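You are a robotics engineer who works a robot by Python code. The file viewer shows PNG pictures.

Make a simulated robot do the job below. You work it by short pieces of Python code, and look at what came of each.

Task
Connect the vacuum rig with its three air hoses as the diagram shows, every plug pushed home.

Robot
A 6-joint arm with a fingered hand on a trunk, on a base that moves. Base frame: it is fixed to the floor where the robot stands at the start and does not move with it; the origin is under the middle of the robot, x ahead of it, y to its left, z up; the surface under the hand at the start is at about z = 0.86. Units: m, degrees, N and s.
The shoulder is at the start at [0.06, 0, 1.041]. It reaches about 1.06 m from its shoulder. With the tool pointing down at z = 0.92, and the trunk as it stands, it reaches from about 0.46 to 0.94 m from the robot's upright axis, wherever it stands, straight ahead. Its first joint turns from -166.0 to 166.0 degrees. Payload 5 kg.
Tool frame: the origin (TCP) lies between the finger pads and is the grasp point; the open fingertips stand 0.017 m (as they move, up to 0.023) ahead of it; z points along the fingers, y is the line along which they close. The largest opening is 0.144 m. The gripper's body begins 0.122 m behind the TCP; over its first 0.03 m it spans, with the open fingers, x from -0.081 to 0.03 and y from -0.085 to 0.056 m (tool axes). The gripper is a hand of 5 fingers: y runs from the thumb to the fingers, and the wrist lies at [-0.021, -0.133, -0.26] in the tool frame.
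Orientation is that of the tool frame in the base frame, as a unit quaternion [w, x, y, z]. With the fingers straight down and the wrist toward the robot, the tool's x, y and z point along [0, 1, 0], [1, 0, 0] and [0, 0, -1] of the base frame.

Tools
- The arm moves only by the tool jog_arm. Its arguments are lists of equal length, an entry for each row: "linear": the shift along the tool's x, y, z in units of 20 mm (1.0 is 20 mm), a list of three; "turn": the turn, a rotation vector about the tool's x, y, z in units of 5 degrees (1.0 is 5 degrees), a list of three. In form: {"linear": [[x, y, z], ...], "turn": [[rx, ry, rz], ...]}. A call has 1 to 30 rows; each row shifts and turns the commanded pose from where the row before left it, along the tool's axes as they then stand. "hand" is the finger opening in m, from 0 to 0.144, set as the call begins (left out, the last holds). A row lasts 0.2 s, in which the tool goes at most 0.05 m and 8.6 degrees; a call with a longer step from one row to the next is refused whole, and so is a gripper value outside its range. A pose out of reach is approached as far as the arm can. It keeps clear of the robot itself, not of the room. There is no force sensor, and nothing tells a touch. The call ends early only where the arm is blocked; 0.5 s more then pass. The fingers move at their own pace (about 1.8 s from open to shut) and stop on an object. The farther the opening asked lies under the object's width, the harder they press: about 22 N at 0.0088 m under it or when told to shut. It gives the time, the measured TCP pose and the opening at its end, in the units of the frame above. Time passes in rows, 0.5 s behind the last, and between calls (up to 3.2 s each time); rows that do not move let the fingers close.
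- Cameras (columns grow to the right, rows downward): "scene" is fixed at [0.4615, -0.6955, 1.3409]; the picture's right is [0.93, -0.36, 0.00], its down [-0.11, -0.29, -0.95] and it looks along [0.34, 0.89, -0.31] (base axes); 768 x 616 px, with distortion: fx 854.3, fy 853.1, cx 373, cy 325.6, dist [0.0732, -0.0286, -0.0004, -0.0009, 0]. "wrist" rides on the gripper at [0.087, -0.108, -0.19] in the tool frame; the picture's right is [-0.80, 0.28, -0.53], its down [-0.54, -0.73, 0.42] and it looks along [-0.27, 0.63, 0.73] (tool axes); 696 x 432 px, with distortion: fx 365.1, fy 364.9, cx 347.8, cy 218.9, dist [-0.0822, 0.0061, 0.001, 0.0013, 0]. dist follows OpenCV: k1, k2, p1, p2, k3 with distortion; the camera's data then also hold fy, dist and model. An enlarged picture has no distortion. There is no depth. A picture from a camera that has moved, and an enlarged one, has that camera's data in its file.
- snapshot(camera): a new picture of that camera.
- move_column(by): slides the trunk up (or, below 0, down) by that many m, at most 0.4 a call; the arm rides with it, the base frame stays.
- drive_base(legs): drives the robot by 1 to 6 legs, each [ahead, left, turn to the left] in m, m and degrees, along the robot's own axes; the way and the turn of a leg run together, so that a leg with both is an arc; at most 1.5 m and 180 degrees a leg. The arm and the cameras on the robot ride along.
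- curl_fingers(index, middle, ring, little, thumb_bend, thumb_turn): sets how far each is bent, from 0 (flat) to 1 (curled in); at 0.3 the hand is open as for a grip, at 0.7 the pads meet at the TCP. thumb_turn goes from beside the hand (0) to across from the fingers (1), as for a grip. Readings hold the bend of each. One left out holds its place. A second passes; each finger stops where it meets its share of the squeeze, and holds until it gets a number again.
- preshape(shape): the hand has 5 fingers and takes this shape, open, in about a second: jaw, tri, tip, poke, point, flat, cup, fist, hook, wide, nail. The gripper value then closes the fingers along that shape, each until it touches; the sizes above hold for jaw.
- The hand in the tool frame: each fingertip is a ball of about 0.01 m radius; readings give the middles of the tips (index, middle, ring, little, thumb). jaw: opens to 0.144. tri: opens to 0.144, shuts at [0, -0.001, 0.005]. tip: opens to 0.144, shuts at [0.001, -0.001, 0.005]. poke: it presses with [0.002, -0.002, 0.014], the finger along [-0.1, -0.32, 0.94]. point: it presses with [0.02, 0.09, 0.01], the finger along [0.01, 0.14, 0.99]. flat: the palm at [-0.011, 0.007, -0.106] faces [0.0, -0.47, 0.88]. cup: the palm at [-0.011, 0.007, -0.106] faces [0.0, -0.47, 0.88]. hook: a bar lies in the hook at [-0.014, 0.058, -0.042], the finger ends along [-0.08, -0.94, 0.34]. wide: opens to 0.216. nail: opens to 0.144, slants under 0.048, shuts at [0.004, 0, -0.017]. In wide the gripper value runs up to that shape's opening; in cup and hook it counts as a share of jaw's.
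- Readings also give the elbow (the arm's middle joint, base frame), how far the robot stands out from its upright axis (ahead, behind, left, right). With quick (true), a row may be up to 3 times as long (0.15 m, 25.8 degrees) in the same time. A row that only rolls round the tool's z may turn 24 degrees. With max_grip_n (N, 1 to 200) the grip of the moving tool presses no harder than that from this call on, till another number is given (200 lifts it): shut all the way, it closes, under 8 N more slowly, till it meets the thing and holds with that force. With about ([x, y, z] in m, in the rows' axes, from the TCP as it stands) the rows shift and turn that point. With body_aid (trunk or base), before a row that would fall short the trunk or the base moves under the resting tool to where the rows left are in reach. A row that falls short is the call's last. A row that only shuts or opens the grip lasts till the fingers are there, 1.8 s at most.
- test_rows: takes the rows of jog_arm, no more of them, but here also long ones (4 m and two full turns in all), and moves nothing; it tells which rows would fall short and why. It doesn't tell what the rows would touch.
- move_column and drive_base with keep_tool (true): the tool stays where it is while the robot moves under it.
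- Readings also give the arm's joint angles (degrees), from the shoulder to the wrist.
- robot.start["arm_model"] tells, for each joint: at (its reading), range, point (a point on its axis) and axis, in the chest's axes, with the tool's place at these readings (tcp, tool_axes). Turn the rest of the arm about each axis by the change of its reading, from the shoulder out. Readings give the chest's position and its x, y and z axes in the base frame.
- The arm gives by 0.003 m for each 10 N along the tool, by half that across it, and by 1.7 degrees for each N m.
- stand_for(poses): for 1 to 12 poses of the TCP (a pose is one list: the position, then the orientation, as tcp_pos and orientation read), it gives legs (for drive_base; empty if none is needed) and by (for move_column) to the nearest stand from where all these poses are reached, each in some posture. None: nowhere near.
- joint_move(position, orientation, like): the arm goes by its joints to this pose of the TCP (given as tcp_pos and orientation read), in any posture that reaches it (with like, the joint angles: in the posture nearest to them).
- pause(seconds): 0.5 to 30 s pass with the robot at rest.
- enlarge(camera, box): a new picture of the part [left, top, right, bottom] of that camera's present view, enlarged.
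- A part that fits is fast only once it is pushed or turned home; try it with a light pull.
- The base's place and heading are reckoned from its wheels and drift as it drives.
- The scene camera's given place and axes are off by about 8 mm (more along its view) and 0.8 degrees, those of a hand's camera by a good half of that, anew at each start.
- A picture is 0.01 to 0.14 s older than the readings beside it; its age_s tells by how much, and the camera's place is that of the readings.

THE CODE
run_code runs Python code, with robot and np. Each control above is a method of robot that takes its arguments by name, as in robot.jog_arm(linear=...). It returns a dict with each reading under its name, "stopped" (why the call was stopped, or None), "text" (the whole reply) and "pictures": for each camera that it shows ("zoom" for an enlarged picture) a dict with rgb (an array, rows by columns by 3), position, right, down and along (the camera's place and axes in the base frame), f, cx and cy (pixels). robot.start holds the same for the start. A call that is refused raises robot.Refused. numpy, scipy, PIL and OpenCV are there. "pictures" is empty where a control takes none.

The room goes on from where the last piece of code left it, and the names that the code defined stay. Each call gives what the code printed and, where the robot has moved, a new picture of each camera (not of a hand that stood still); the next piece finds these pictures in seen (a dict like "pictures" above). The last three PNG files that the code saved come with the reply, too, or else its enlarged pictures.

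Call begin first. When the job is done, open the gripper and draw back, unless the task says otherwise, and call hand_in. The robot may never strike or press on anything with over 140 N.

Request:
begin()

```text
The code runs in /workdir/runs/start0.
t: 0.0
tcp_pos: [0.5301, 0.1176, 1.217]
orientation: [0.0, 0.707, 0.707, 0.0]
gripper_width: 0.1438
shape: jaw
bend: [0.3, 0.3, 0.3, 0.3, 0.3, 0.97]
fingertips: [[0.0089, 0.0809, 0.0044], [-0.017, 0.082, 0.0059], [-0.039, 0.0832, 0.0], [-0.0612, 0.0804, -0.026], [-0.0002, -0.0829, 0.0032]]
joint angles: [-16.1, -15.0, 0.0, 98.6, -30.8, 71.7, -1.5]
elbow: [0.0072, -0.0175, 1.3949]
trunk travel left (down, up): [-0.45, 0.14]
robot x, y, heading: [0.0012, 0.0014, 0.1]
stands out: [0.637, 0.319, 0.319, 0.319]
chest position: [0.0002, 0.0001, 1.0414]
chest axes: [[1.0, 0.0, -0.0004], [0.0, 1.0, -0.0006], [0.0004, 0.0006, 1.0]]
at 0 s; pictures: scene, wrist
```

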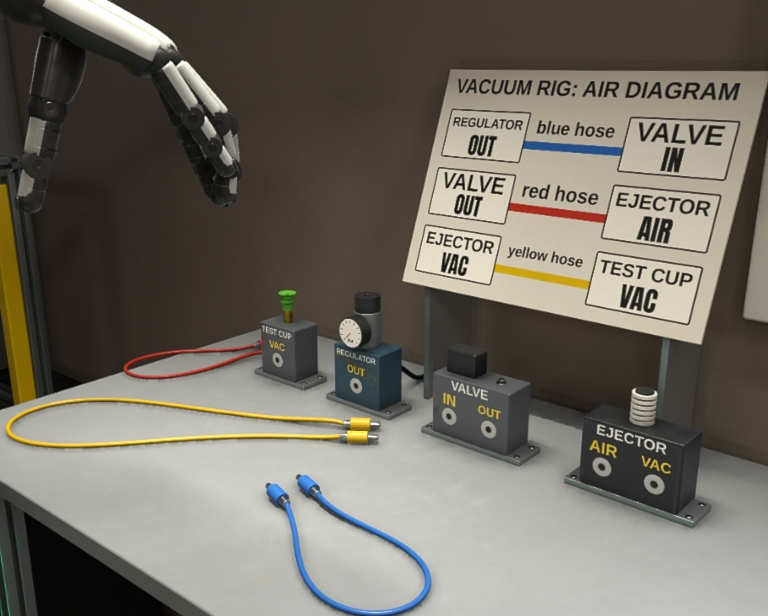

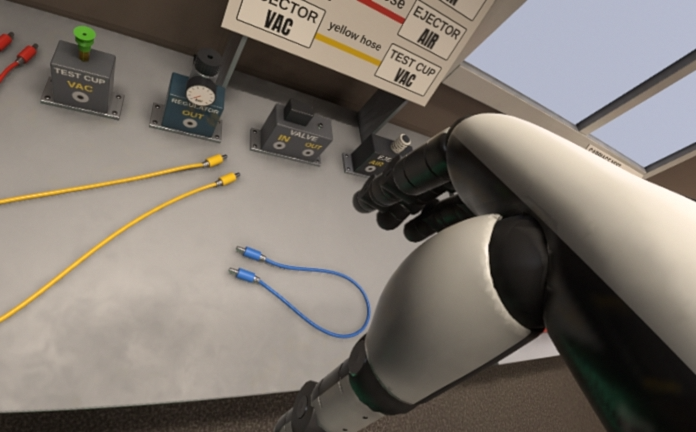

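```python
import json
from PIL import Image
print({k:v for k,v in robot.start.items() if k not in ('pictures','text')})
for c,p in robot.start['pictures'].items():
    print(c,{k:v for k,v in p.items() if k!='rgb'})
r=robot.enlarge(camera='scene',box=[230,270,450,450])
print({k:v for k,v in r['pictures']['zoom'].items() if k!='rgb'}, r['pictures']['zoom']['rgb'].shape)
r=robot.enlarge(camera='scene',box=[410,330,730,540])
r=robot.enlarge(camera='scene',box=[240,400,400,530])
```

```text
{'stopped': None, 't': 0.0, 'tcp_pos': [0.5301, 0.1176, 1.217], 'orientation': [0.0, 0.707, 0.707, 0.0], 'gripper_width': 0.1438, 'shape': 'jaw', 'bend': [0.3, 0.3, 0.3, 0.3, 0.3, 0.97], 'fingertips': [[0.0089, 0.0809, 0.0044], [-0.017, 0.082, 0.0059], [-0.039, 0.0832, 0.0], [-0.0612, 0.0804, -0.026], [-0.0002, -0.0829, 0.0032]], 'joint angles': [-16.1, -15.0, 0.0, 98.6, -30.8, 71.7, -1.5], 'elbow': [0.0072, -0.0175, 1.3949], 'trunk travel left (down, up)': [-0.45, 0.14], 'robot x, y, heading': [0.0012, 0.0014, 0.1], 'stands out': [0.637, 0.319, 0.319, 0.319], 'chest position': [0.0002, 0.0001, 1.0414], 'chest axes': [[1.0, 0.0, -0.0004], [0.0, 1.0, -0.0006], [0.0004, 0.0006, 1.0]], 'arm_model': {'at': [-16.09, -15.01, 0.0, 98.61, -30.83, 71.68, -1.49], 'range': [[-164.0, 164.0], [-84.0, 118.0], [0.0, 0.0], [2.0, 147.0], [-164.0, 164.0], [-164.0, 164.0], [-172.0, 172.0]], 'point': [[0.0597, -0.0005, -0.1714], [0.0596, -0.0006, 0.0003], [0.0331, -0.0083, 0.1028], [0.0078, -0.0158, 0.352], [0.1289, 0.0192, 0.4056], [0.3953, 0.096, 0.4368], [0.4374, 0.0961, 0.3809]], 'axis': [[0.0004, 0.0006, -1.0], [-0.2772, 0.9608, 0.0005], [0.0, 0.0, 0.0], [-0.2772, 0.9608, 0.0005], [0.9548, 0.2754, 0.1119], [0.3191, 0.8661, -0.3847], [0.6022, 0.001, -0.7984]], 'slides': [False, False, False, False, False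, False, False], 'tcp': [0.5287, 0.1176, 0.1767], 'tool_axes': [[-0.0001, 1.0, 0.0011], [1.0, 0.0002, 0.0004], [0.0004, 0.0011, -1.0]]}}
scene {'position': array([ 0.4615, -0.6955,  1.3409]), 'right': array([ 0.9345, -0.3559,  0.    ]), 'down': array([-0.1115, -0.2927, -0.9497]), 'along': array([ 0.338 ,  0.8875, -0.3132]), 'f': 854.3, 'cx': 373.0, 'cy': 325.6, 'fy': 853.1, 'dist': array([ 0.0732, -0.0286, -0.0004, -0.0009,  0.    ]), 'model': 'radial', 'age_s': 0.084}
wrist {'position': array([0.4223, 0.2063, 1.4052]), 'right': array([ 0.2834, -0.7968,  0.5337]), 'down': array([-0.7258, -0.5419, -0.4236]), 'along': array([ 0.6267, -0.2673, -0.7319]), 'f': 365.1, 'cx': 347.8, 'cy': 218.9, 'fy': 364.9, 'dist': array([-0.0822,  0.0061,  0.001 ,  0.0013,  0.    ]), 'model': 'radial', 'age_s': 0.031}
{'position': array([ 0.4615, -0.6955,  1.3409]), 'right': array([ 0.9345, -0.3559,  0.    ]), 'down': array([-0.1115, -0.2927, -0.9497]), 'along': array([ 0.338 ,  0.8875, -0.3132]), 'f': 2915.3, 'cx': 496.0, 'cy': 189.8, 'age_s': 0.084} (614, 768, 3)
at 0 s; pictures: 002_zoom.png, 003_zoom.png, 004_zoom.png
```

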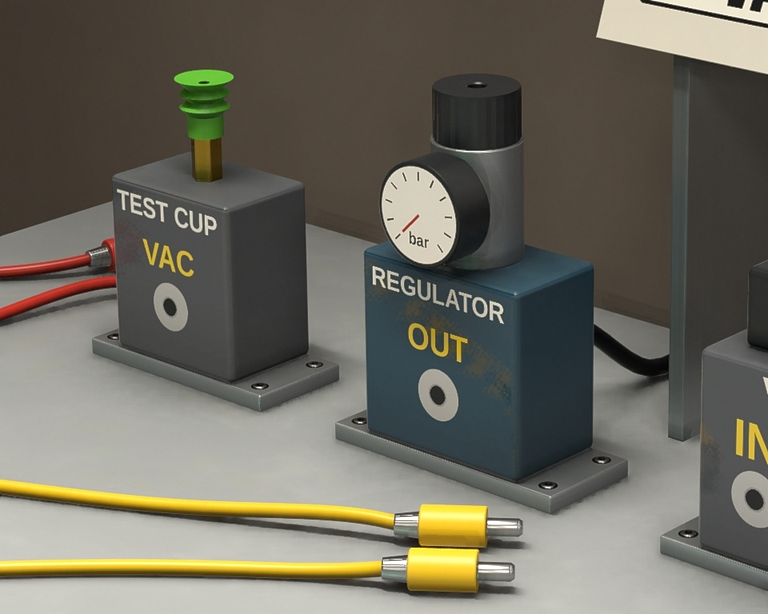

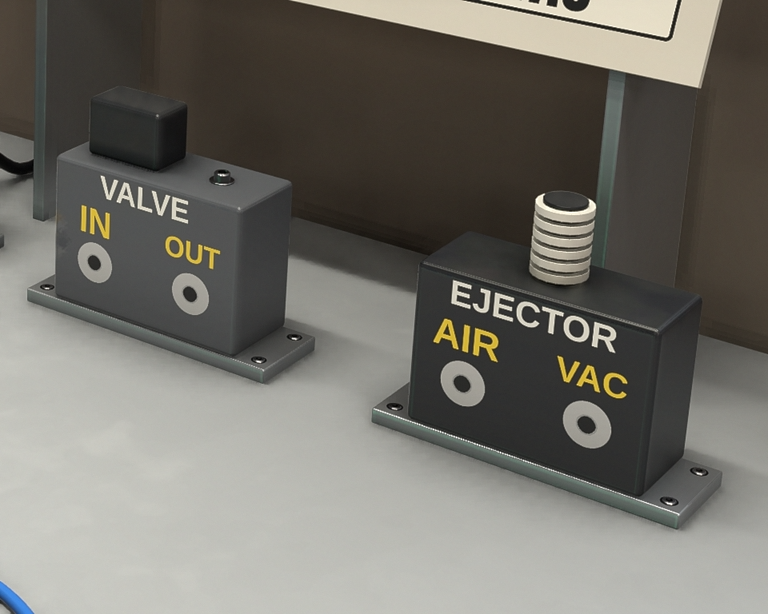

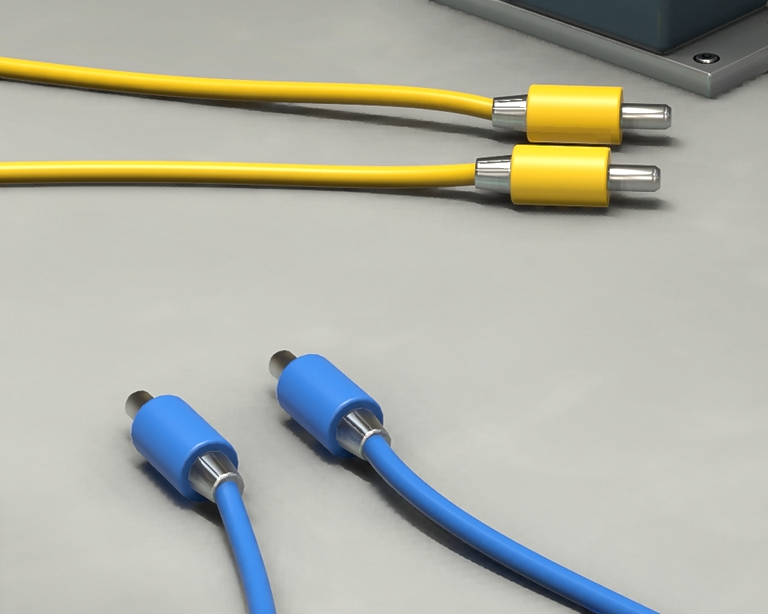

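```python
import cv2
from scipy.spatial.transform import Rotation as Rot
np.set_printoptions(precision=4,suppress=True)
def Kd(p):
    K=np.array([[p['f'],0,p['cx']],[0,p.get('fy',p['f']),p['cy']],[0,0,1.]])
    return K,np.array(p.get('dist',np.zeros(5)),float)
def Rc(p): return np.array([p['right'],p['down'],p['along']],float).T
def ray(p,uv):
    K,d=Kd(p)
    n=cv2.undistortPointsIter(np.array([[uv]],float),K,d,None,None,(3,50,1e-9))[0,0]
    v=Rc(p)@np.array([n[0],n[1],1.]); return np.array(p['position'],float),v/np.linalg.norm(v)
def onz(p,uv,z):
    o,v=ray(p,uv); return o+v*(z-o[2])/v[2]
def proj(p,X):
    K,d=Kd(p); X=np.atleast_2d(X)
    Y=(X-np.array(p['position']))@np.linalg.inv(Rc(p)).T
    return cv2.projectPoints(Y,np.zeros(3),np.zeros(3),K,d)[0][:,0]
def tri(rays):
    A=np.zeros((3,3));b=np.zeros(3)
    for o,v in rays:
        M=np.eye(3)-np.outer(v,v);A+=M;b+=M@o
    X=np.linalg.solve(A,b)
    return X,[float(np.round(np.linalg.norm(np.cross(X-o,v)),4)) for o,v in rays]
S0=robot.start['pictures']['scene'];W0=robot.start['pictures']['wrist']
for n,a,b in [('cup',(277.5,359.5),(79,96.5)),('reg',(356,386),(190,123.5)),('vin',(449,416),(279.5,146)),('vout',(488,429),(308,152.5))]:
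    print(n,tri([ray(S0,a),ray(W0,b)]))
for n,a,b in [('y1',(363,424),(213,161)),('y2',(357,437),(228,179)),('b1',(308,485),(252,254)),('b2',(277,494),(245,275))]:
    print(n,tri([ray(S0,a),ray(W0,b)]))
r=robot.enlarge(camera='wrist',box=[0,0,240,150])
r=robot.enlarge(camera='wrist',box=[180,80,420,230])
```

```text
cup (array([0.7615, 0.4907, 0.8883]), [0.0036, 0.0036])
reg (array([0.8355, 0.3445, 0.8908]), [0.0042, 0.0042])
vin (array([0.909 , 0.2009, 0.894 ]), [0.0039, 0.0039])
vout (array([0.9372, 0.1488, 0.8948]), [0.0046, 0.0046])
y1 (array([0.821 , 0.281 , 0.8612]), [0.0023, 0.0023])
y2 (array([0.8005, 0.2419, 0.865 ]), [0.0048, 0.0048])
b1 (array([0.7038, 0.1419, 0.8649]), [0.0028, 0.0028])
b2 (array([0.6661, 0.1353, 0.8645]), [0.0029, 0.0029])
at 0 s; pictures: 005_zoom.png, 006_zoom.png
```

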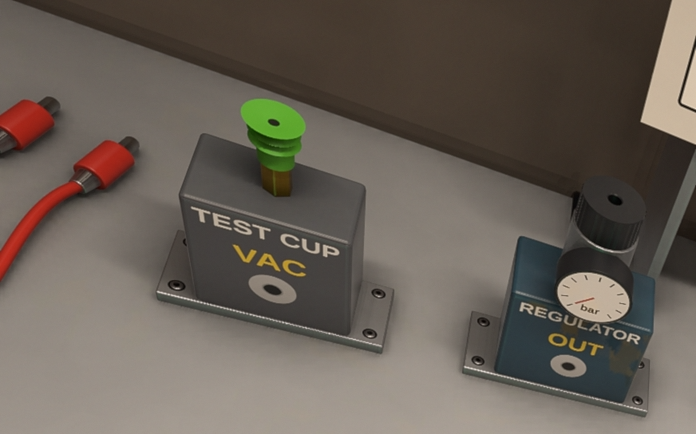

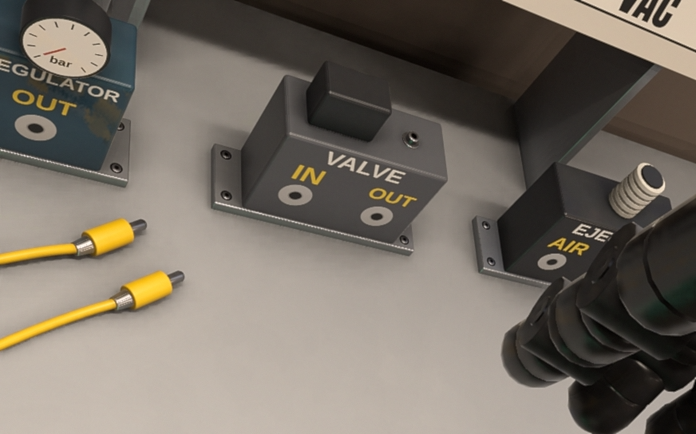

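```python
zt=0.855
for uv in [(0,483),(182,615),(0,410),(250,333),(767,460),(560,405)]: print('tbl',uv,onz(S0,uv,zt))
for uv in [(0,414),(200,401),(400,378),(550,352)]: print('tblW',uv,onz(W0,uv,zt))
print('board BL',tri([ray(S0,(403,282)),ray(W0,(221,26))]))
print('board BR',tri([ray(S0,(701,344)),ray(W0,(424,105))]))
for n,uv in [('air',(601.5,466.5)),('vac',(654,484))]: print(n,onz(S0,uv,0.894))
for uv in [(8,430),(100,400),(100,446)]: print('yellow',onz(S0,uv,zt))
for uv in [(125,368),(200,349),(200,371)]: print('red',onz(S0,uv,zt))
for uv in [(4,42),(28,54)]: print('redplug',onz(W0,uv,0.863))
for uv in [(380,613),(430,580),(300,570)]: print('blue',onz(S0,uv,zt))
def q2R(q): return Rot.from_quat([q[1],q[2],q[3],q[0]]).as_matrix()
def R2q(R):
    q=Rot.from_matrix(R).as_quat(); return [float(q[3]),float(q[0]),float(q[1]),float(q[2])]
ST=dict(robot.start)
def upd(r):
    for k,v in r.items():
        if k not in('pictures','text'): ST[k]=v
    if r.get('stopped'): print('STOPPED',r['stopped'])
    return r
def pose(): return np.array(ST['tcp_pos'],float),q2R(ST['orientation'])
def rows(p0,R0,p1,R1,step=0.03,astep=6.0,nmin=1):
    rv=Rot.from_matrix(R0.T@R1).as_rotvec()
    n=int(max(nmin,np.ceil(np.linalg.norm(p1-p0)/step),np.ceil(np.degrees(np.linalg.norm(rv))/astep)))
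    L=[];T=[];R=R0.copy()
    for i in range(n):
        L.append((R.T@(p1-p0)/n/0.02).tolist());T.append((np.degrees(rv)/n/5).tolist())
        R=R@Rot.from_rotvec(rv/n).as_matrix()
    return L,T
def Rtool(head,tilt=0,roll=0):
    # plug axis horizontal with heading 'head'; tilt>0 leans the hand back from the pin; roll about plug axis
    a=np.array([np.cos(np.radians(head)),np.sin(np.radians(head)),0]);z=np.array([0,0,-1.]);y=np.cross(z,a)
    t=np.radians(tilt)
    R=np.array([a*np.cos(t)-z*np.sin(t),y,z*np.cos(t)+a*np.sin(t)]).T
    return Rot.from_rotvec(a*np.radians(roll)).as_matrix()@R
print(Rtool(90))
print(robot.start['text'][:200])
```

```text
tbl (0, 483) [0.3775 0.2918 0.855 ]
tbl (182, 615) [ 0.5339 -0.0281  0.855 ]
tbl (0, 410) [0.3715 0.516  0.855 ]
tbl (250, 333) [0.768  0.7196 0.855 ]
tbl (767, 460) [1.2479 0.0217 0.855 ]
tbl (560, 405) [1.1051 0.2522 0.855 ]
tblW (0, 414) [0.3821 0.2994 0.855 ]
tblW (200, 401) [0.4843 0.1068 0.855 ]
tblW (400, 378) [ 0.6485 -0.2007  0.855 ]
tblW (550, 352) [ 0.9061 -0.666   0.855 ]
board BL (array([0.9193, 0.3787, 1.0257]), [0.0055, 0.0055])
board BR (array([1.1145, 0.0061, 1.032 ]), [0.0056, 0.0056])
air [1.0028 0.014  0.894 ]
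vac [ 1.0313 -0.0384  0.894 ]
yellow [0.3829 0.4423 0.855 ]
yellow [0.5011 0.5026 0.855 ]
yellow [0.4903 0.3493 0.855 ]
red [0.5466 0.6209 0.855 ]
red [0.6712 0.6673 0.855 ]
red [0.6533 0.5658 0.855 ]
redplug [0.79   0.6495 0.863 ]
redplug [0.7964 0.6109 0.863 ]
blue [ 0.6991 -0.0895  0.855 ]
blue [ 0.7613 -0.0606  0.855 ]
blue [ 0.6505 -0.0009  0.855 ]
[[ 0.  1.  0.]
 [ 1. -0.  0.]
 [ 0.  0. -1.]]
t: 0.0
tcp_pos: [0.5301, 0.1176, 1.217]
orientation: [0.0, 0.707, 0.707, 0.0]
gripper_width: 0.1438
shape: jaw
bend: [0.3, 0.3, 0.3, 0.3, 0.3, 0.97]
fingertips: [[0.0089, 0.0809, 0.0044], [-0.017, 0.0
at 0 s; pictures: none, as the robot has not moved
```

```python
H=28.0
def uv2(u,v,z): 
    c,s=np.cos(np.radians(H)),np.sin(np.radians(H)); return np.array([c*u-s*v,s*u+c*v,z])
def touv(X):
    c,s=np.cos(np.radians(H)),np.sin(np.radians(H)); X=np.asarray(X); return np.array([c*X[0]+s*X[1],-s*X[0]+c*X[1],X[2]])
P=[]
for v in [0.075,-0.25,-0.518]:
    P.append(list(uv2(0.885,v,0.893))+R2q(Rtool(28,25)))
print(robot.stand_for(poses=P)['text'])
P.append([0.7964,0.61,0.865]+R2q(Rtool(-10,20)))
P.append([0.82,0.28,0.865]+R2q(Rtool(-22,20)))
P.append([0.666,0.135,0.865]+R2q(Rtool(100,20)))
print(robot.stand_for(poses=P)['text'])
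AM=robot.start['arm_model']
def fk(q):
    T=np.eye(4); pts=[]
    for i in range(7):
        ax=np.array(AM['axis'][i]);pt=np.array(AM['point'][i])
        pts.append(T[:3,:3]@pt+T[:3,3])
        if np.linalg.norm(ax)<.5: continue
        R=Rot.from_rotvec(ax/np.linalg.norm(ax)*np.radians(q[i]-AM['at'][i])).as_matrix()
        M=np.eye(4);M[:3,:3]=R;M[:3,3]=pt-R@pt;T=T@M
    return T[:3,:3]@np.array(AM['tcp'])+T[:3,3],T[:3,:3]@np.array(AM['tool_axes']).T,np.array(pts)
from scipy.optimize import least_squares
lo=np.array([r[0] for r in AM['range']]);hi=np.array([r[1] for r in AM['range']]);idx=[0,1,3,4,5,6]
def ik(p,R,base=(0,0,0),cz=1.0414,q0=None):
    Rb=Rot.from_euler('z',base[2],degrees=True).as_matrix()
    pl=Rb.T@(p-np.array([base[0],base[1],cz]));Rl=Rb.T@R
    q0=np.array(AM['at'] if q0 is None else q0,float)
    def f(x):
        q=q0.copy();q[idx]=x;a,b,_=fk(q)
        return np.r_[(a-pl)*10,Rot.from_matrix(Rl.T@b).as_rotvec()]
    s=least_squares(f,np.clip(q0[idx],lo[idx]+.1,hi[idx]-.1),bounds=(lo[idx],hi[idx]))
    q=q0.copy();q[idx]=s.x;return q,np.linalg.norm(s.fun)
for b in [(0.08,-0.10),(0.09,0.0)]:
    B=uv2(b[0],b[1],0)
    for pp in P:
        q,e=ik(np.array(pp[:3]),q2R(pp[3:]),(B[0],B[1],28))
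        print(b,touv(pp[:3]),q.round(0),round(e,3))
```

```text
legs: [[0.225, 0.0, 0.0]]
by: 0.0
legs: None
by: None
(0.08, -0.1) [0.885 0.075 0.893] [-27.  50.   0.  63. -71.  86. 117.] 0.0
(0.08, -0.1) [ 0.885 -0.25   0.893] [  1.  37.   0.  84. -68.  55. 116.] 0.0
(0.08, -0.1) [ 0.885 -0.518  0.893] [ 25.  48.   0.  66. -54.  42.  91.] 0.0
(0.08, -0.1) [0.9896 0.1647 0.865 ] [-28.  80.   0.  12. -65.  98. 126.] 0.61
(0.08, -0.1) [ 0.8555 -0.1377  0.865 ] [-10.  71.   0.  26. -85. 135. 103.] 0.0
(0.08, -0.1) [ 0.6514 -0.1935  0.865 ] [ 24.   8.   0. 131.  74.  23. -78.] 0.0
(0.09, 0.0) [0.885 0.075 0.893] [-19.  41.   0.  77. -70.  74. 121.] 0.0
(0.09, 0.0) [ 0.885 -0.25   0.893] [ 11.  37.   0.  84. -66.  48. 112.] 0.0
(0.09, 0.0) [ 0.885 -0.518  0.893] [ 32.  56.   0.  52. -44.  43.  75.] 0.0
(0.09, 0.0) [0.9896 0.1647 0.865 ] [-22.  79.   0.  12. -70. 107. 117.] 0.442
(0.09, 0.0) [ 0.8555 -0.1377  0.865 ] [ -2.  63.   0.  42. -76. 119. 112.] 0.0
(0.09, 0.0) [ 0.6514 -0.1935  0.865 ] [ 37.  13.   0. 124.  63.  33. -81.] 0.0
at 0 s; pictures: scene, wrist
```

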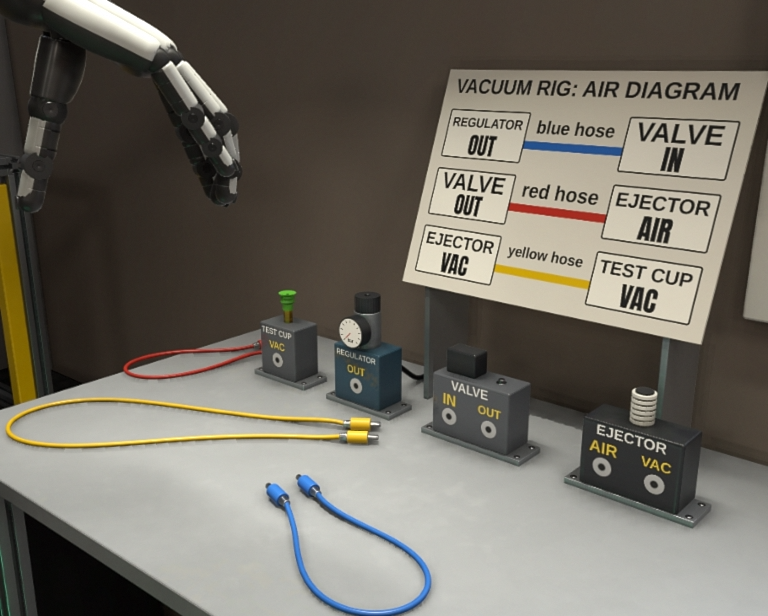

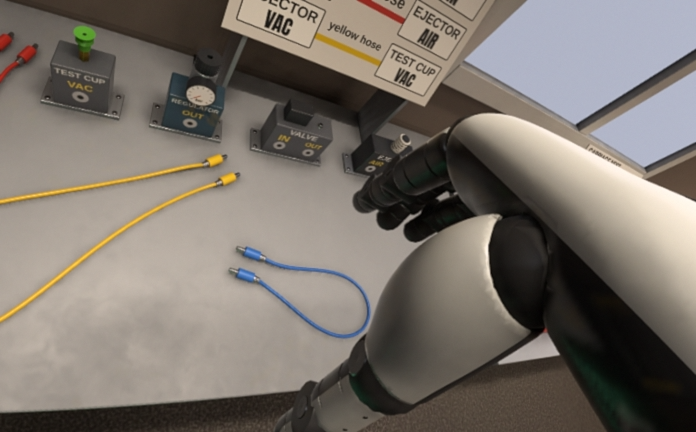

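```python
r=upd(robot.drive_base(legs=[[0,0,28],[0.10,-0.02,0]]))
print(r['text'])
```

```text
t: 2.9
tcp_pos: [0.5168, 0.379, 1.2152]
orientation: [0.0, 0.518, 0.856, -0.002]
gripper_width: 0.1435
shape: jaw
bend: [0.3, 0.3, 0.3, 0.3, 0.3, 0.97]
fingertips: [[0.0089, 0.0809, 0.0044], [-0.017, 0.082, 0.0059], [-0.039, 0.0832, 0.0], [-0.0605, 0.0808, -0.0268], [-0.0002, -0.0829, 0.0032]]
joint angles: [-16.1, -14.9, 0.0, 98.6, -30.9, 71.7, -1.5]
elbow: [0.1167, 0.0188, 1.3942]
trunk travel left (down, up): [-0.45, 0.14]
robot x, y, heading: [0.1023, 0.0279, 27.8]
stands out: [0.638, 0.319, 0.319, 0.319]
chest position: [0.1012, 0.0295, 1.0404]
chest axes: [[0.8859, 0.4639, -0.0006], [-0.4639, 0.8859, -0.0006], [0.0002, 0.0008, 1.0]]
at 3 s; pictures: scene, wrist
```

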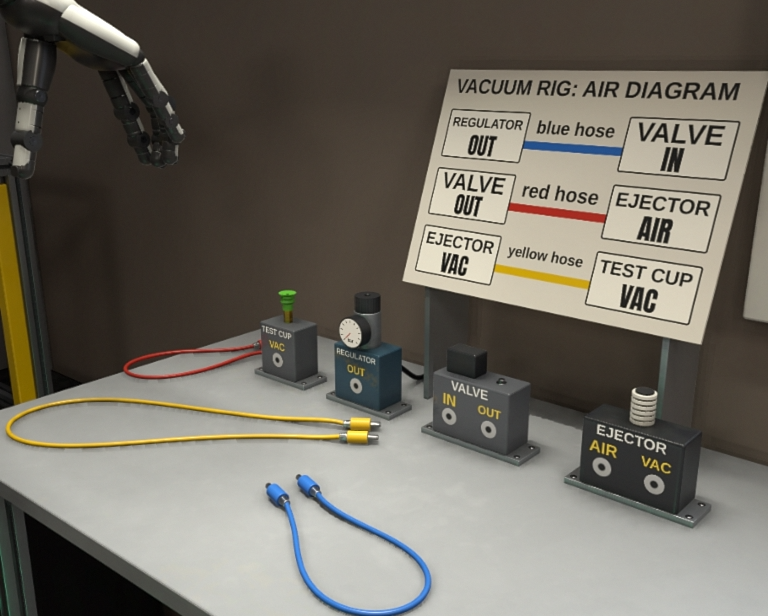

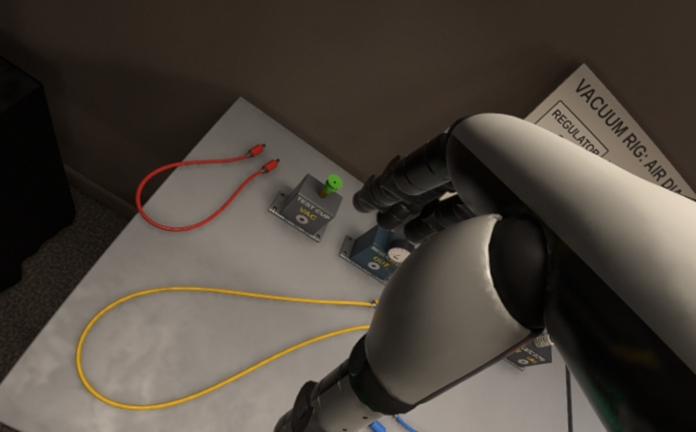

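```python
def basepose():
    c=ST['chest position'];ax=ST['chest axes'][0]
    return (c[0],c[1],np.degrees(np.arctan2(ax[1],ax[0]))),c[2]
def chk(p1,R1,p0=None,R0=None,q=None,n=8,show=True):
    if p0 is None: p0,R0=pose()
    q=np.array(ST['joint angles']) if q is None else q
    b,cz=basepose();rv=Rot.from_matrix(R0.T@R1).as_rotvec()
    for s in np.linspace(0,1,n+1)[1:]:
        q,e=ik(p0+(p1-p0)*s,R0@Rot.from_rotvec(rv*s).as_matrix(),b,cz,q)
        if show: print(q.round(0),round(e,3))
    return q,e
def go(p1,R1=None,step=0.03,astep=6.0,hand=None,nmin=1,**kw):
    p0,R0=pose(); R1=R0 if R1 is None else R1
    L,T=rows(p0,R0,np.array(p1,float),R1,step,astep,nmin)
    for i in range(0,len(L),30):
        a=dict(linear=L[i:i+30],turn=T[i:i+30],**kw)
        if hand is not None: a['hand']=hand
        r=upd(robot.jog_arm(**a))
        if r.get('stopped'): break
    p,R=pose()
    print('go: uvz',touv(p),'err mm',(touv(p-p1)*1000).round(1),'deg',np.degrees(Rot.from_matrix(R@R1.T).as_rotvec()).round(2),'w',ST['gripper_width'])
    return r
def grip(w,n=1,**kw):
    r=upd(robot.jog_arm(linear=[[0,0,0]]*n,turn=[[0,0,0]]*n,hand=w,**kw));print('grip',ST['gripper_width'],ST['bend'],ST['fingertips']);return r
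chk(uv2(0.65,-0.2,1.05),Rtool(28,25))
r=go(uv2(0.65,-0.2,1.05),Rtool(28,25))
print(r['text'])
r=upd(robot.preshape(shape='tip'));print(ST['bend'],ST['fingertips'])
r=grip(0.017)
```

```text
[-13. -18.   0. 105. -34.  66.  11.] 0.0
[-10. -20.   0. 111. -38.  62.  24.] 0.0
[ -8. -22.   0. 116. -42.  59.  38.] 0.0
[ -5. -22.   0. 119. -47.  58.  52.] 0.0
[ -2. -21.   0. 122. -52.  57.  65.] 0.0
[  1. -19.   0. 124. -56.  56.  78.] 0.0
[  4. -16.   0. 124. -60.  57.  91.] 0.0
[  7. -12.   0. 124. -63.  58. 102.] 0.0
go: uvz [ 0.6483 -0.1993  1.0506] err mm [-1.7  0.7  0.6] deg [ 0.15 -0.08 -0.22] w 0.1435
t: 6.5
tcp_pos: [0.666, 0.1284, 1.0506]
orientation: [-0.053, 0.947, 0.234, 0.211]
gripper_width: 0.1435
shape: jaw
bend: [0.3, 0.3, 0.3, 0.3, 0.3, 0.97]
fingertips: [[0.0089, 0.0809, 0.0044], [-0.017, 0.082, 0.0059], [-0.039, 0.0832, 0.0], [-0.0605, 0.0808, -0.0268], [-0.0002, -0.0829, 0.0032]]
joint angles: [6.7, -12.3, 0.0, 124.2, -62.3, 57.9, 101.9]
elbow: [0.1191, 0.0434, 1.3935]
joints allow a turn about the tool's z of: [160.0, -40.0]
trunk travel left (down, up): [-0.45, 0.14]
robot x, y, heading: [0.1024, 0.0279, 27.8]
stands out: [0.57, 0.319, 0.319, 0.319]
chest position: [0.1014, 0.0291, 1.0405]
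chest axes: [[0.8858, 0.464, -0.0004], [-0.464, 0.8858, -0.0002], [0.0003, 0.0004, 1.0]]
[0.32, 0.9, 0.93, 0.94, 0.31, 0.97] [[-0.0005, 0.0763, 0.005], [-0.0128, -0.0057, -0.0597], [-0.036, -0.0111, -0.0735], [-0.052, -0.0121, -0.0828], [-0.0002, -0.0829, 0.0032]]
grip 0.0183 [0.7, 0.94, 0.96, 0.97, 0.64, 1.0] [[0.002, 0.0135, 0.0036], [-0.0134, -0.0047, -0.0688], [-0.0349, -0.0101, -0.0812], [-0.052, -0.011, -0.0896], [-0.0004, -0.0182, 0.0029]]
at 10 s; pictures: scene, wrist
```

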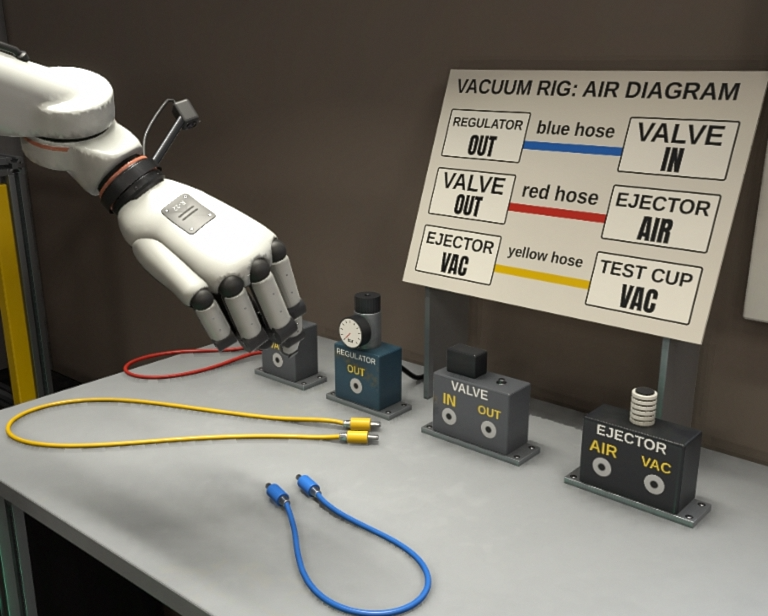

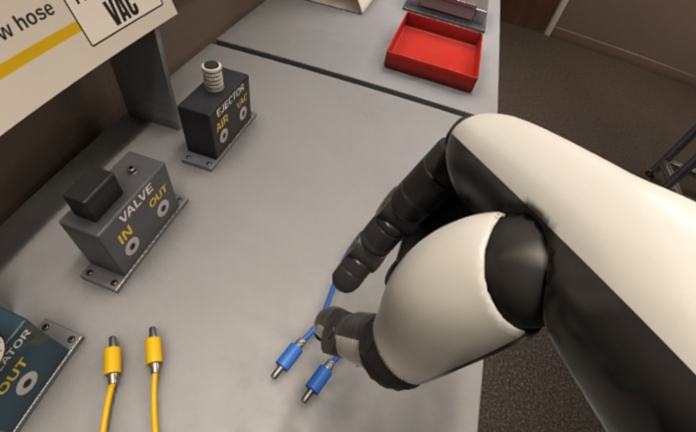

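```python
def zoom(cam,box):
    r=robot.enlarge(camera=cam,box=[int(b) for b in box]);return r['pictures']['zoom']
def side(ims,name,h=500):
    o=[cv2.resize(i,(int(i.shape[1]*h/i.shape[0]),h),interpolation=cv2.INTER_AREA) for i in ims]
    Image.fromarray(np.hstack(o)).save(name)
a=zoom('scene',[170,230,340,400]);b=zoom('wrist',[270,220,430,370])
side([a['rgb'],b['rgb']],'tip.png')
r=upd(robot.preshape(shape='nail'));print(ST['bend'],ST['fingertips'])
r=grip(0.03)
r=grip(0.017)
a=zoom('scene',[170,230,340,400]);b=zoom('wrist',[270,220,430,370])
side([a['rgb'],b['rgb']],'nail.png')
```

```text
[0.31, 0.93, 0.96, 0.97, 0.33, 0.98] [[0.0004, 0.0776, 0.0049], [-0.012, -0.005, -0.0663], [-0.0346, -0.0102, -0.0794], [-0.0511, -0.0109, -0.0886], [0.0007, -0.0813, 0.0019]]
grip 0.0288 [0.71, 0.93, 0.95, 0.96, 0.48, 1.0] [[0.0029, 0.0251, -0.0159], [-0.0128, -0.0059, -0.0666], [-0.0346, -0.0097, -0.0793], [-0.0516, -0.0114, -0.0866], [0.0027, -0.0259, -0.0178]]
grip 0.0169 [0.73, 0.93, 0.95, 0.96, 0.5, 1.0] [[0.0037, 0.0199, -0.0156], [-0.0125, -0.0057, -0.0671], [-0.0352, -0.01, -0.0781], [-0.0515, -0.0116, -0.0885], [0.0036, -0.0188, -0.0182]]
at 15 s; pictures: scene, wrist, tip.png, nail.png
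```

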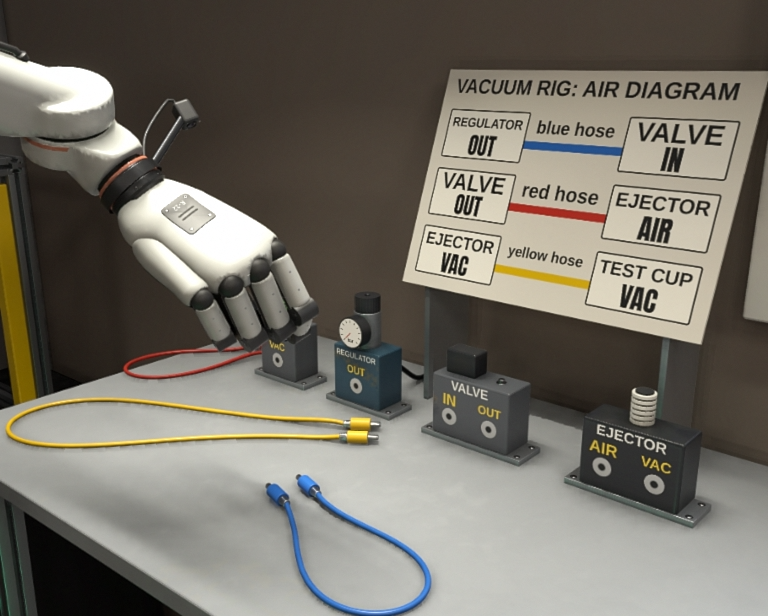

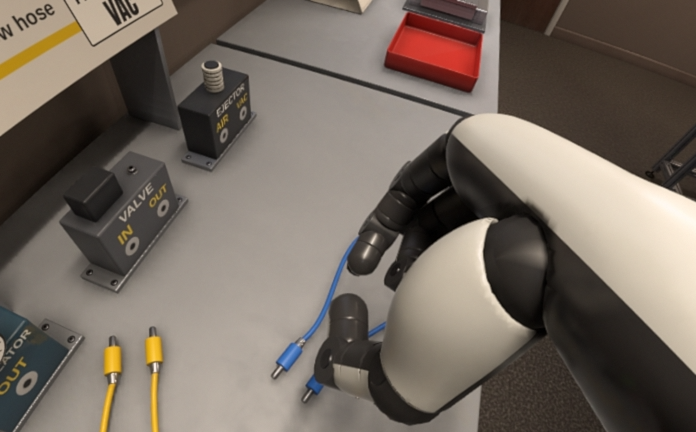

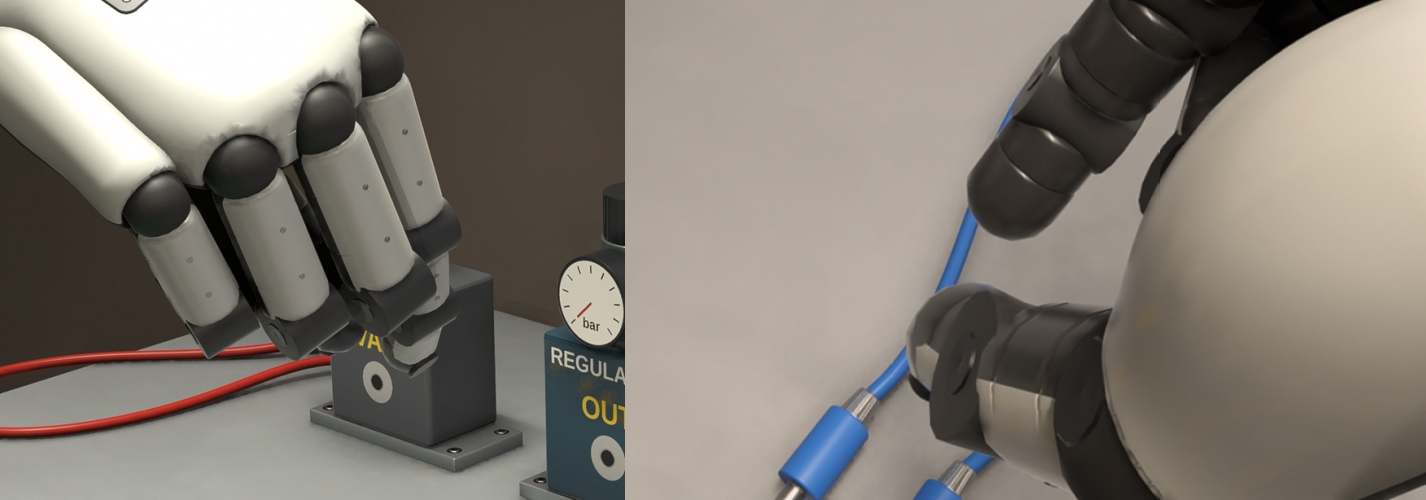

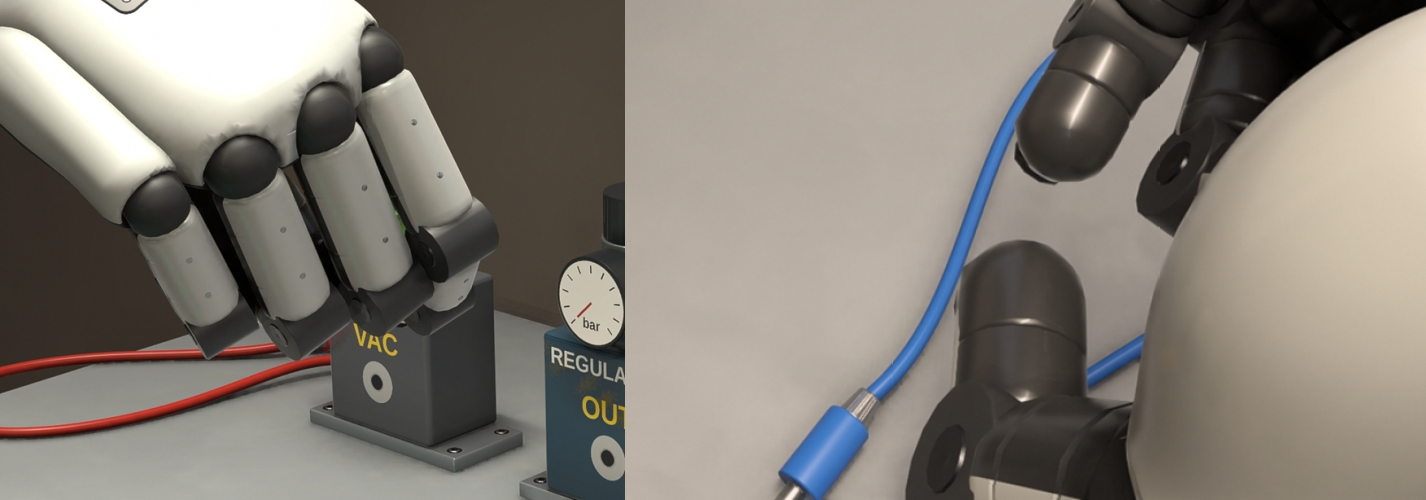

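```python
import time
r=upd(robot.preshape(shape='tip'))
r=grip(0.03)
PORT={'cup':np.array([0.7615,0.4907,0.8883]),'reg':np.array([0.8355,0.3445,0.8908]),'vin':np.array([0.909,0.2009,0.894]),'vout':np.array([0.9372,0.1488,0.8948]),'air':np.array([1.0028,0.014,0.894]),'vac':np.array([1.0313,-0.0384,0.894])}
def snap(cam): return robot.snapshot(camera=cam)['pictures'][cam]
def look(cam,p,X,half=40):
    u,v=proj(p,X)[0];h,w=p['rgb'].shape[:2]
    hw=half*w/h
    u=np.clip(u,hw,w-hw);v=np.clip(v,half,h-half)
    return zoom(cam,[u-hw,v-half,u+hw,v+half])
t=time.time()
W=snap('wrist');S=snap('scene')
a=look('wrist',W,PORT['vin'],36);b=look('scene',S,PORT['vac'],50)
print(time.time()-t,{k:v for k,v in a.items() if k!='rgb'},a['rgb'].shape,b['f'],b['rgb'].shape)
side([a['rgb'],b['rgb']],'a.png',600)
p,R=pose();print(R.T@(W['position']-p),R.T@Rc(W))
print(R.T@(W0['position']*0), (q2R(robot.start['orientation']).T@(W0['position']-robot.start['tcp_pos'])),q2R(robot.start['orientation']).T@Rc(W0))
```

```text
grip 0.0277 [0.61, 0.93, 0.95, 0.96, 0.62, 1.0] [[-0.0006, 0.0243, 0.0059], [-0.0125, -0.0057, -0.0671], [-0.035, -0.0104, -0.0779], [-0.0515, -0.0116, -0.0885], [0.0002, -0.026, 0.0043]]
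3.1056623458862305 {'position': array([0.6145, 0.2233, 1.2591]), 'right': array([-0.7044, -0.6945,  0.1467]), 'down': array([-0.6154,  0.4946, -0.6137]), 'along': array([ 0.3536, -0.5226, -0.7758]), 'f': 1965.4, 'cx': 1571.8, 'cy': 58.1, 'age_s': 0.029} (434, 696, 3) 5264.2 (614, 768, 3)
[ 0.0866 -0.1074 -0.1896] [[-0.7965 -0.5439 -0.2643]
 [ 0.2875 -0.725   0.6259]
 [-0.532   0.4225  0.7338]]
[0. 0. 0.] [ 0.0887 -0.1078 -0.1882] [[-0.7968 -0.5419 -0.2673]
 [ 0.2834 -0.7258  0.6267]
 [-0.5337  0.4236  0.7319]]
at 19 s; pictures: scene, wrist, a.png
```

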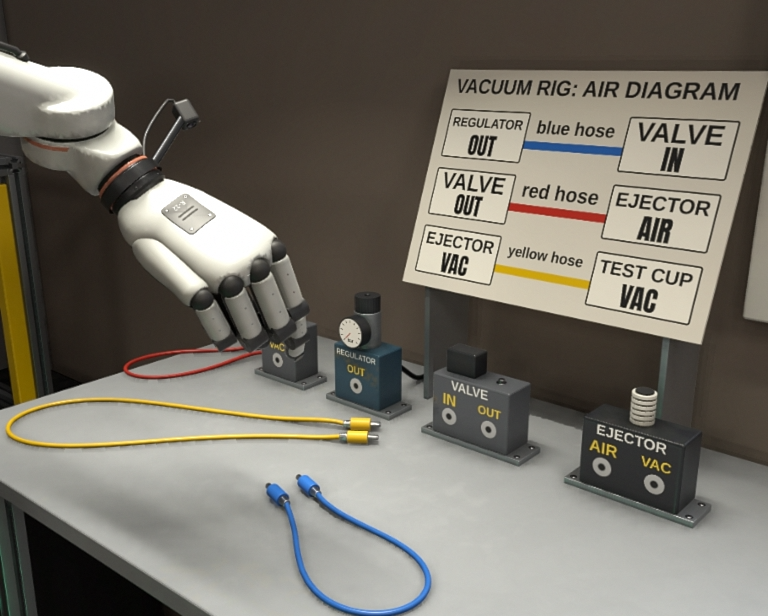

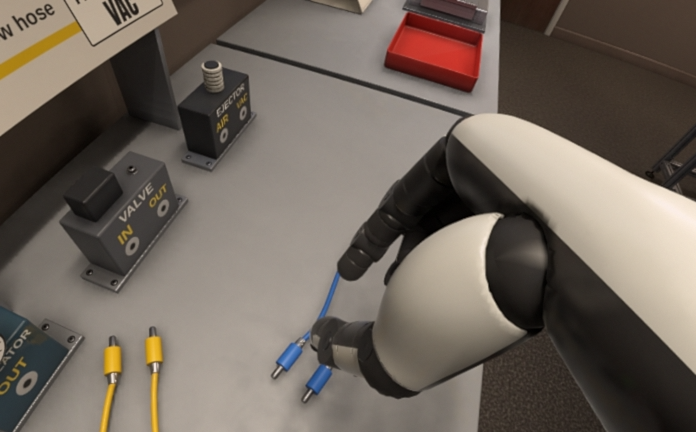

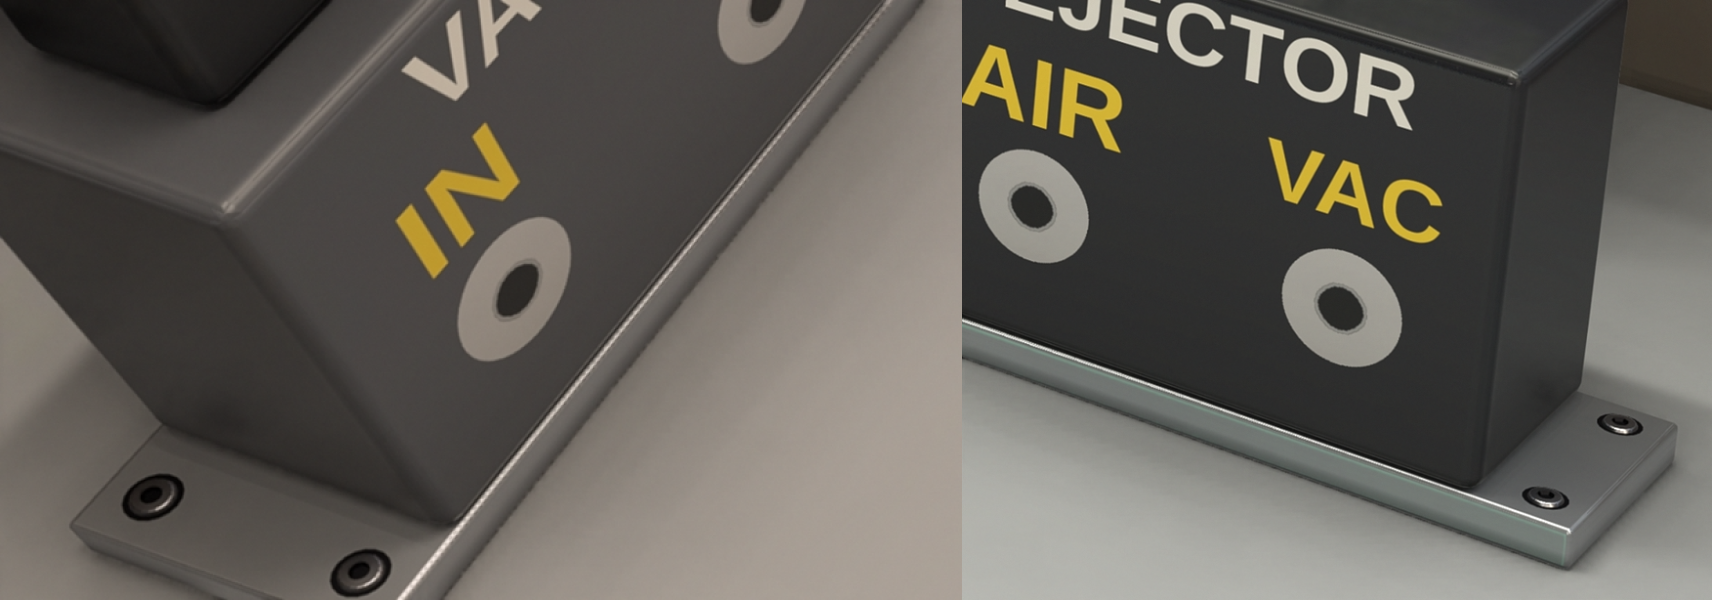

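```python
from scipy.ndimage import map_coordinates, gaussian_filter
def lin(rgb): return rgb.astype(float).mean(2)
def ell_pts(e,n=72):
    (cx,cy),(a,b),ang=e;t=np.linspace(0,2*np.pi,n,endpoint=False);c,s=np.cos(np.radians(ang)),np.sin(np.radians(ang))
    x=a/2*np.cos(t);y=b/2*np.sin(t);nx=np.cos(t)/a;ny=np.sin(t)/b;nn=np.hypot(nx,ny)
    return np.c_[cx+c*x-s*y,cy+s*x+c*y],np.c_[(c*nx-s*ny)/nn,(s*nx+c*ny)/nn]
def edge_refine(g,P,N,w=5,sign=-1):
    s=np.arange(-w,w+.01,0.25);out=[];st=[]
    for p,n in zip(P,N):
        q=p+s[:,None]*n;v=map_coordinates(g,[q[:,1],q[:,0]],order=1,mode='nearest')
        d=np.gradient(v)*sign;k=np.argmax(d);m=(np.abs(s-s[k])<=2.0)&(d>0.3*d[k])
        if d[k]<=0: out.append(p);st.append(0);continue
        out.append(p+n*(s[m]*d[m]).sum()/d[m].sum());st.append(d[k]*4)
    return np.array(out),np.array(st)
def findring(z,X):
    g=gaussian_filter(lin(z['rgb']),1.0);c0=proj(z,X)[0];d=np.linalg.norm(X-z['position']);D=0.024*z['f']/d
    best=None
    for th in range(50,190,10):
        cs,h=cv2.findContours((g>th).astype(np.uint8),cv2.RETR_CCOMP,cv2.CHAIN_APPROX_NONE)
        for i,c in enumerate(cs):
            if h[0][i][3]!=-1 or h[0][i][2]==-1 or len(c)<40: continue
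            e=cv2.fitEllipse(c);A=np.pi*e[1][0]*e[1][1]/4
            if not(0.7*D<max(e[1])<1.5*D) or abs(cv2.contourArea(c)/A-1)>0.02: continue
            dist=np.linalg.norm(np.array(e[0])-c0)
            if dist>1.0*D: continue
            P,N=ell_pts(e);Q,st=edge_refine(g,P,N);e2=cv2.fitEllipse(Q.astype(np.float32))
            P,N=ell_pts(e2);Q,st=edge_refine(g,P,N,3);res=np.abs(((Q-P)*N).sum(1)).mean()
            if res<0.5 and (best is None or res<best[0]): best=(res,Q,e2)
    return best
def norm_pts(z,Q): return (Q-[z['cx'],z['cy']])/z['f']
def rings(cam,full,names=None):
    out={}
    for n in (names or PORT):
        X=PORT[n];Y=Rc(full).T@(X-full['position'])
        if Y[2]<0.05 or abs(Y[0]/Y[2])>1.1 or abs(Y[1]/Y[2])>0.7: continue
        u,v=proj(full,X)[0];h,w=full['rgb'].shape[:2]
        if not(8<u<w-8 and 8<v<h-8): continue
        z=look(cam,full,X,36 if cam=='wrist' else 51);b=findring(z,X)
        if b: out[n]=norm_pts(z,b[1])
    return out
VIEWS=[]
def view():
    W=snap('wrist');o=rings('wrist',W);p,R=pose()
    V=dict(W=W,p=p,R=R,q=np.array(ST['joint angles']),rings=o,chest=(ST['chest position'],ST['chest axes']));VIEWS.append(V);print('view',len(VIEWS)-1,list(o));return V
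view()
plan=[((0.75,-0.36,1.02),(28,35,0)),((0.78,-0.48,0.98),(28,25,0)),((0.70,-0.40,1.0),(60,30,0)),((0.72,-0.2,0.98),(80,15,-10)),((0.78,-0.22,0.98),(28,30,0)),((0.78,-0.05,0.98),(28,25,0)),((0.70,-0.05,1.0),(70,25,0)),((0.78,0.1,0.98),(28,25,0)),((0.68,0.1,1.0),(55,35,10))]
p0,R0=pose();q=np.array(ST['joint angles'])
for a,b in plan:
    q,e=chk(uv2(*a),Rtool(*b),p0,R0,q,4,False);p0,R0=uv2(*a),Rtool(*b);print(q.round(0),round(e,3),'cam',touv(p0+R0@[.087,-.108,-.19]))
```

```text
view 0 ['vin', 'vout', 'air', 'vac']
[ 25.   8.   0. 111. -62.  29. 112.] 0.0 cam [ 0.7123 -0.252   1.2255]
[ 33.  27.   0.  87. -47.  36.  82.] 0.0 cam [ 0.7786 -0.372   1.189 ]
[ 45.  11.   0. 108.  36.  25. -18.] 0.0 cam [ 0.6261 -0.3188  1.208 ]
[ 20.  -2.   0. 125. -10.   8.  27.] 0.0 cam [ 0.6295 -0.085   1.1642]
[  7.  11.   0. 111. -71.  46. 122.] 0.0 cam [ 0.7603 -0.112   1.188 ]
[-13.  14.   0. 106. -70.  68. 120.] 0.0 cam [0.7786 0.058  1.189 ]
[  2. -10.   0. 130. -39.  24.  75.] 0.0 cam [0.6267 0.0293 1.209 ]
[-28.  22.   0.  95. -71.  83. 122.] 0.0 cam [0.7786 0.208  1.189 ]
[-23. -10.   0. 130. -59.  42. 123.] 0.0 cam [0.6143 0.1458 1.2212]
at 19 s; pictures: 034_zoom.png, 035_zoom.png, 036_zoom.png
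```

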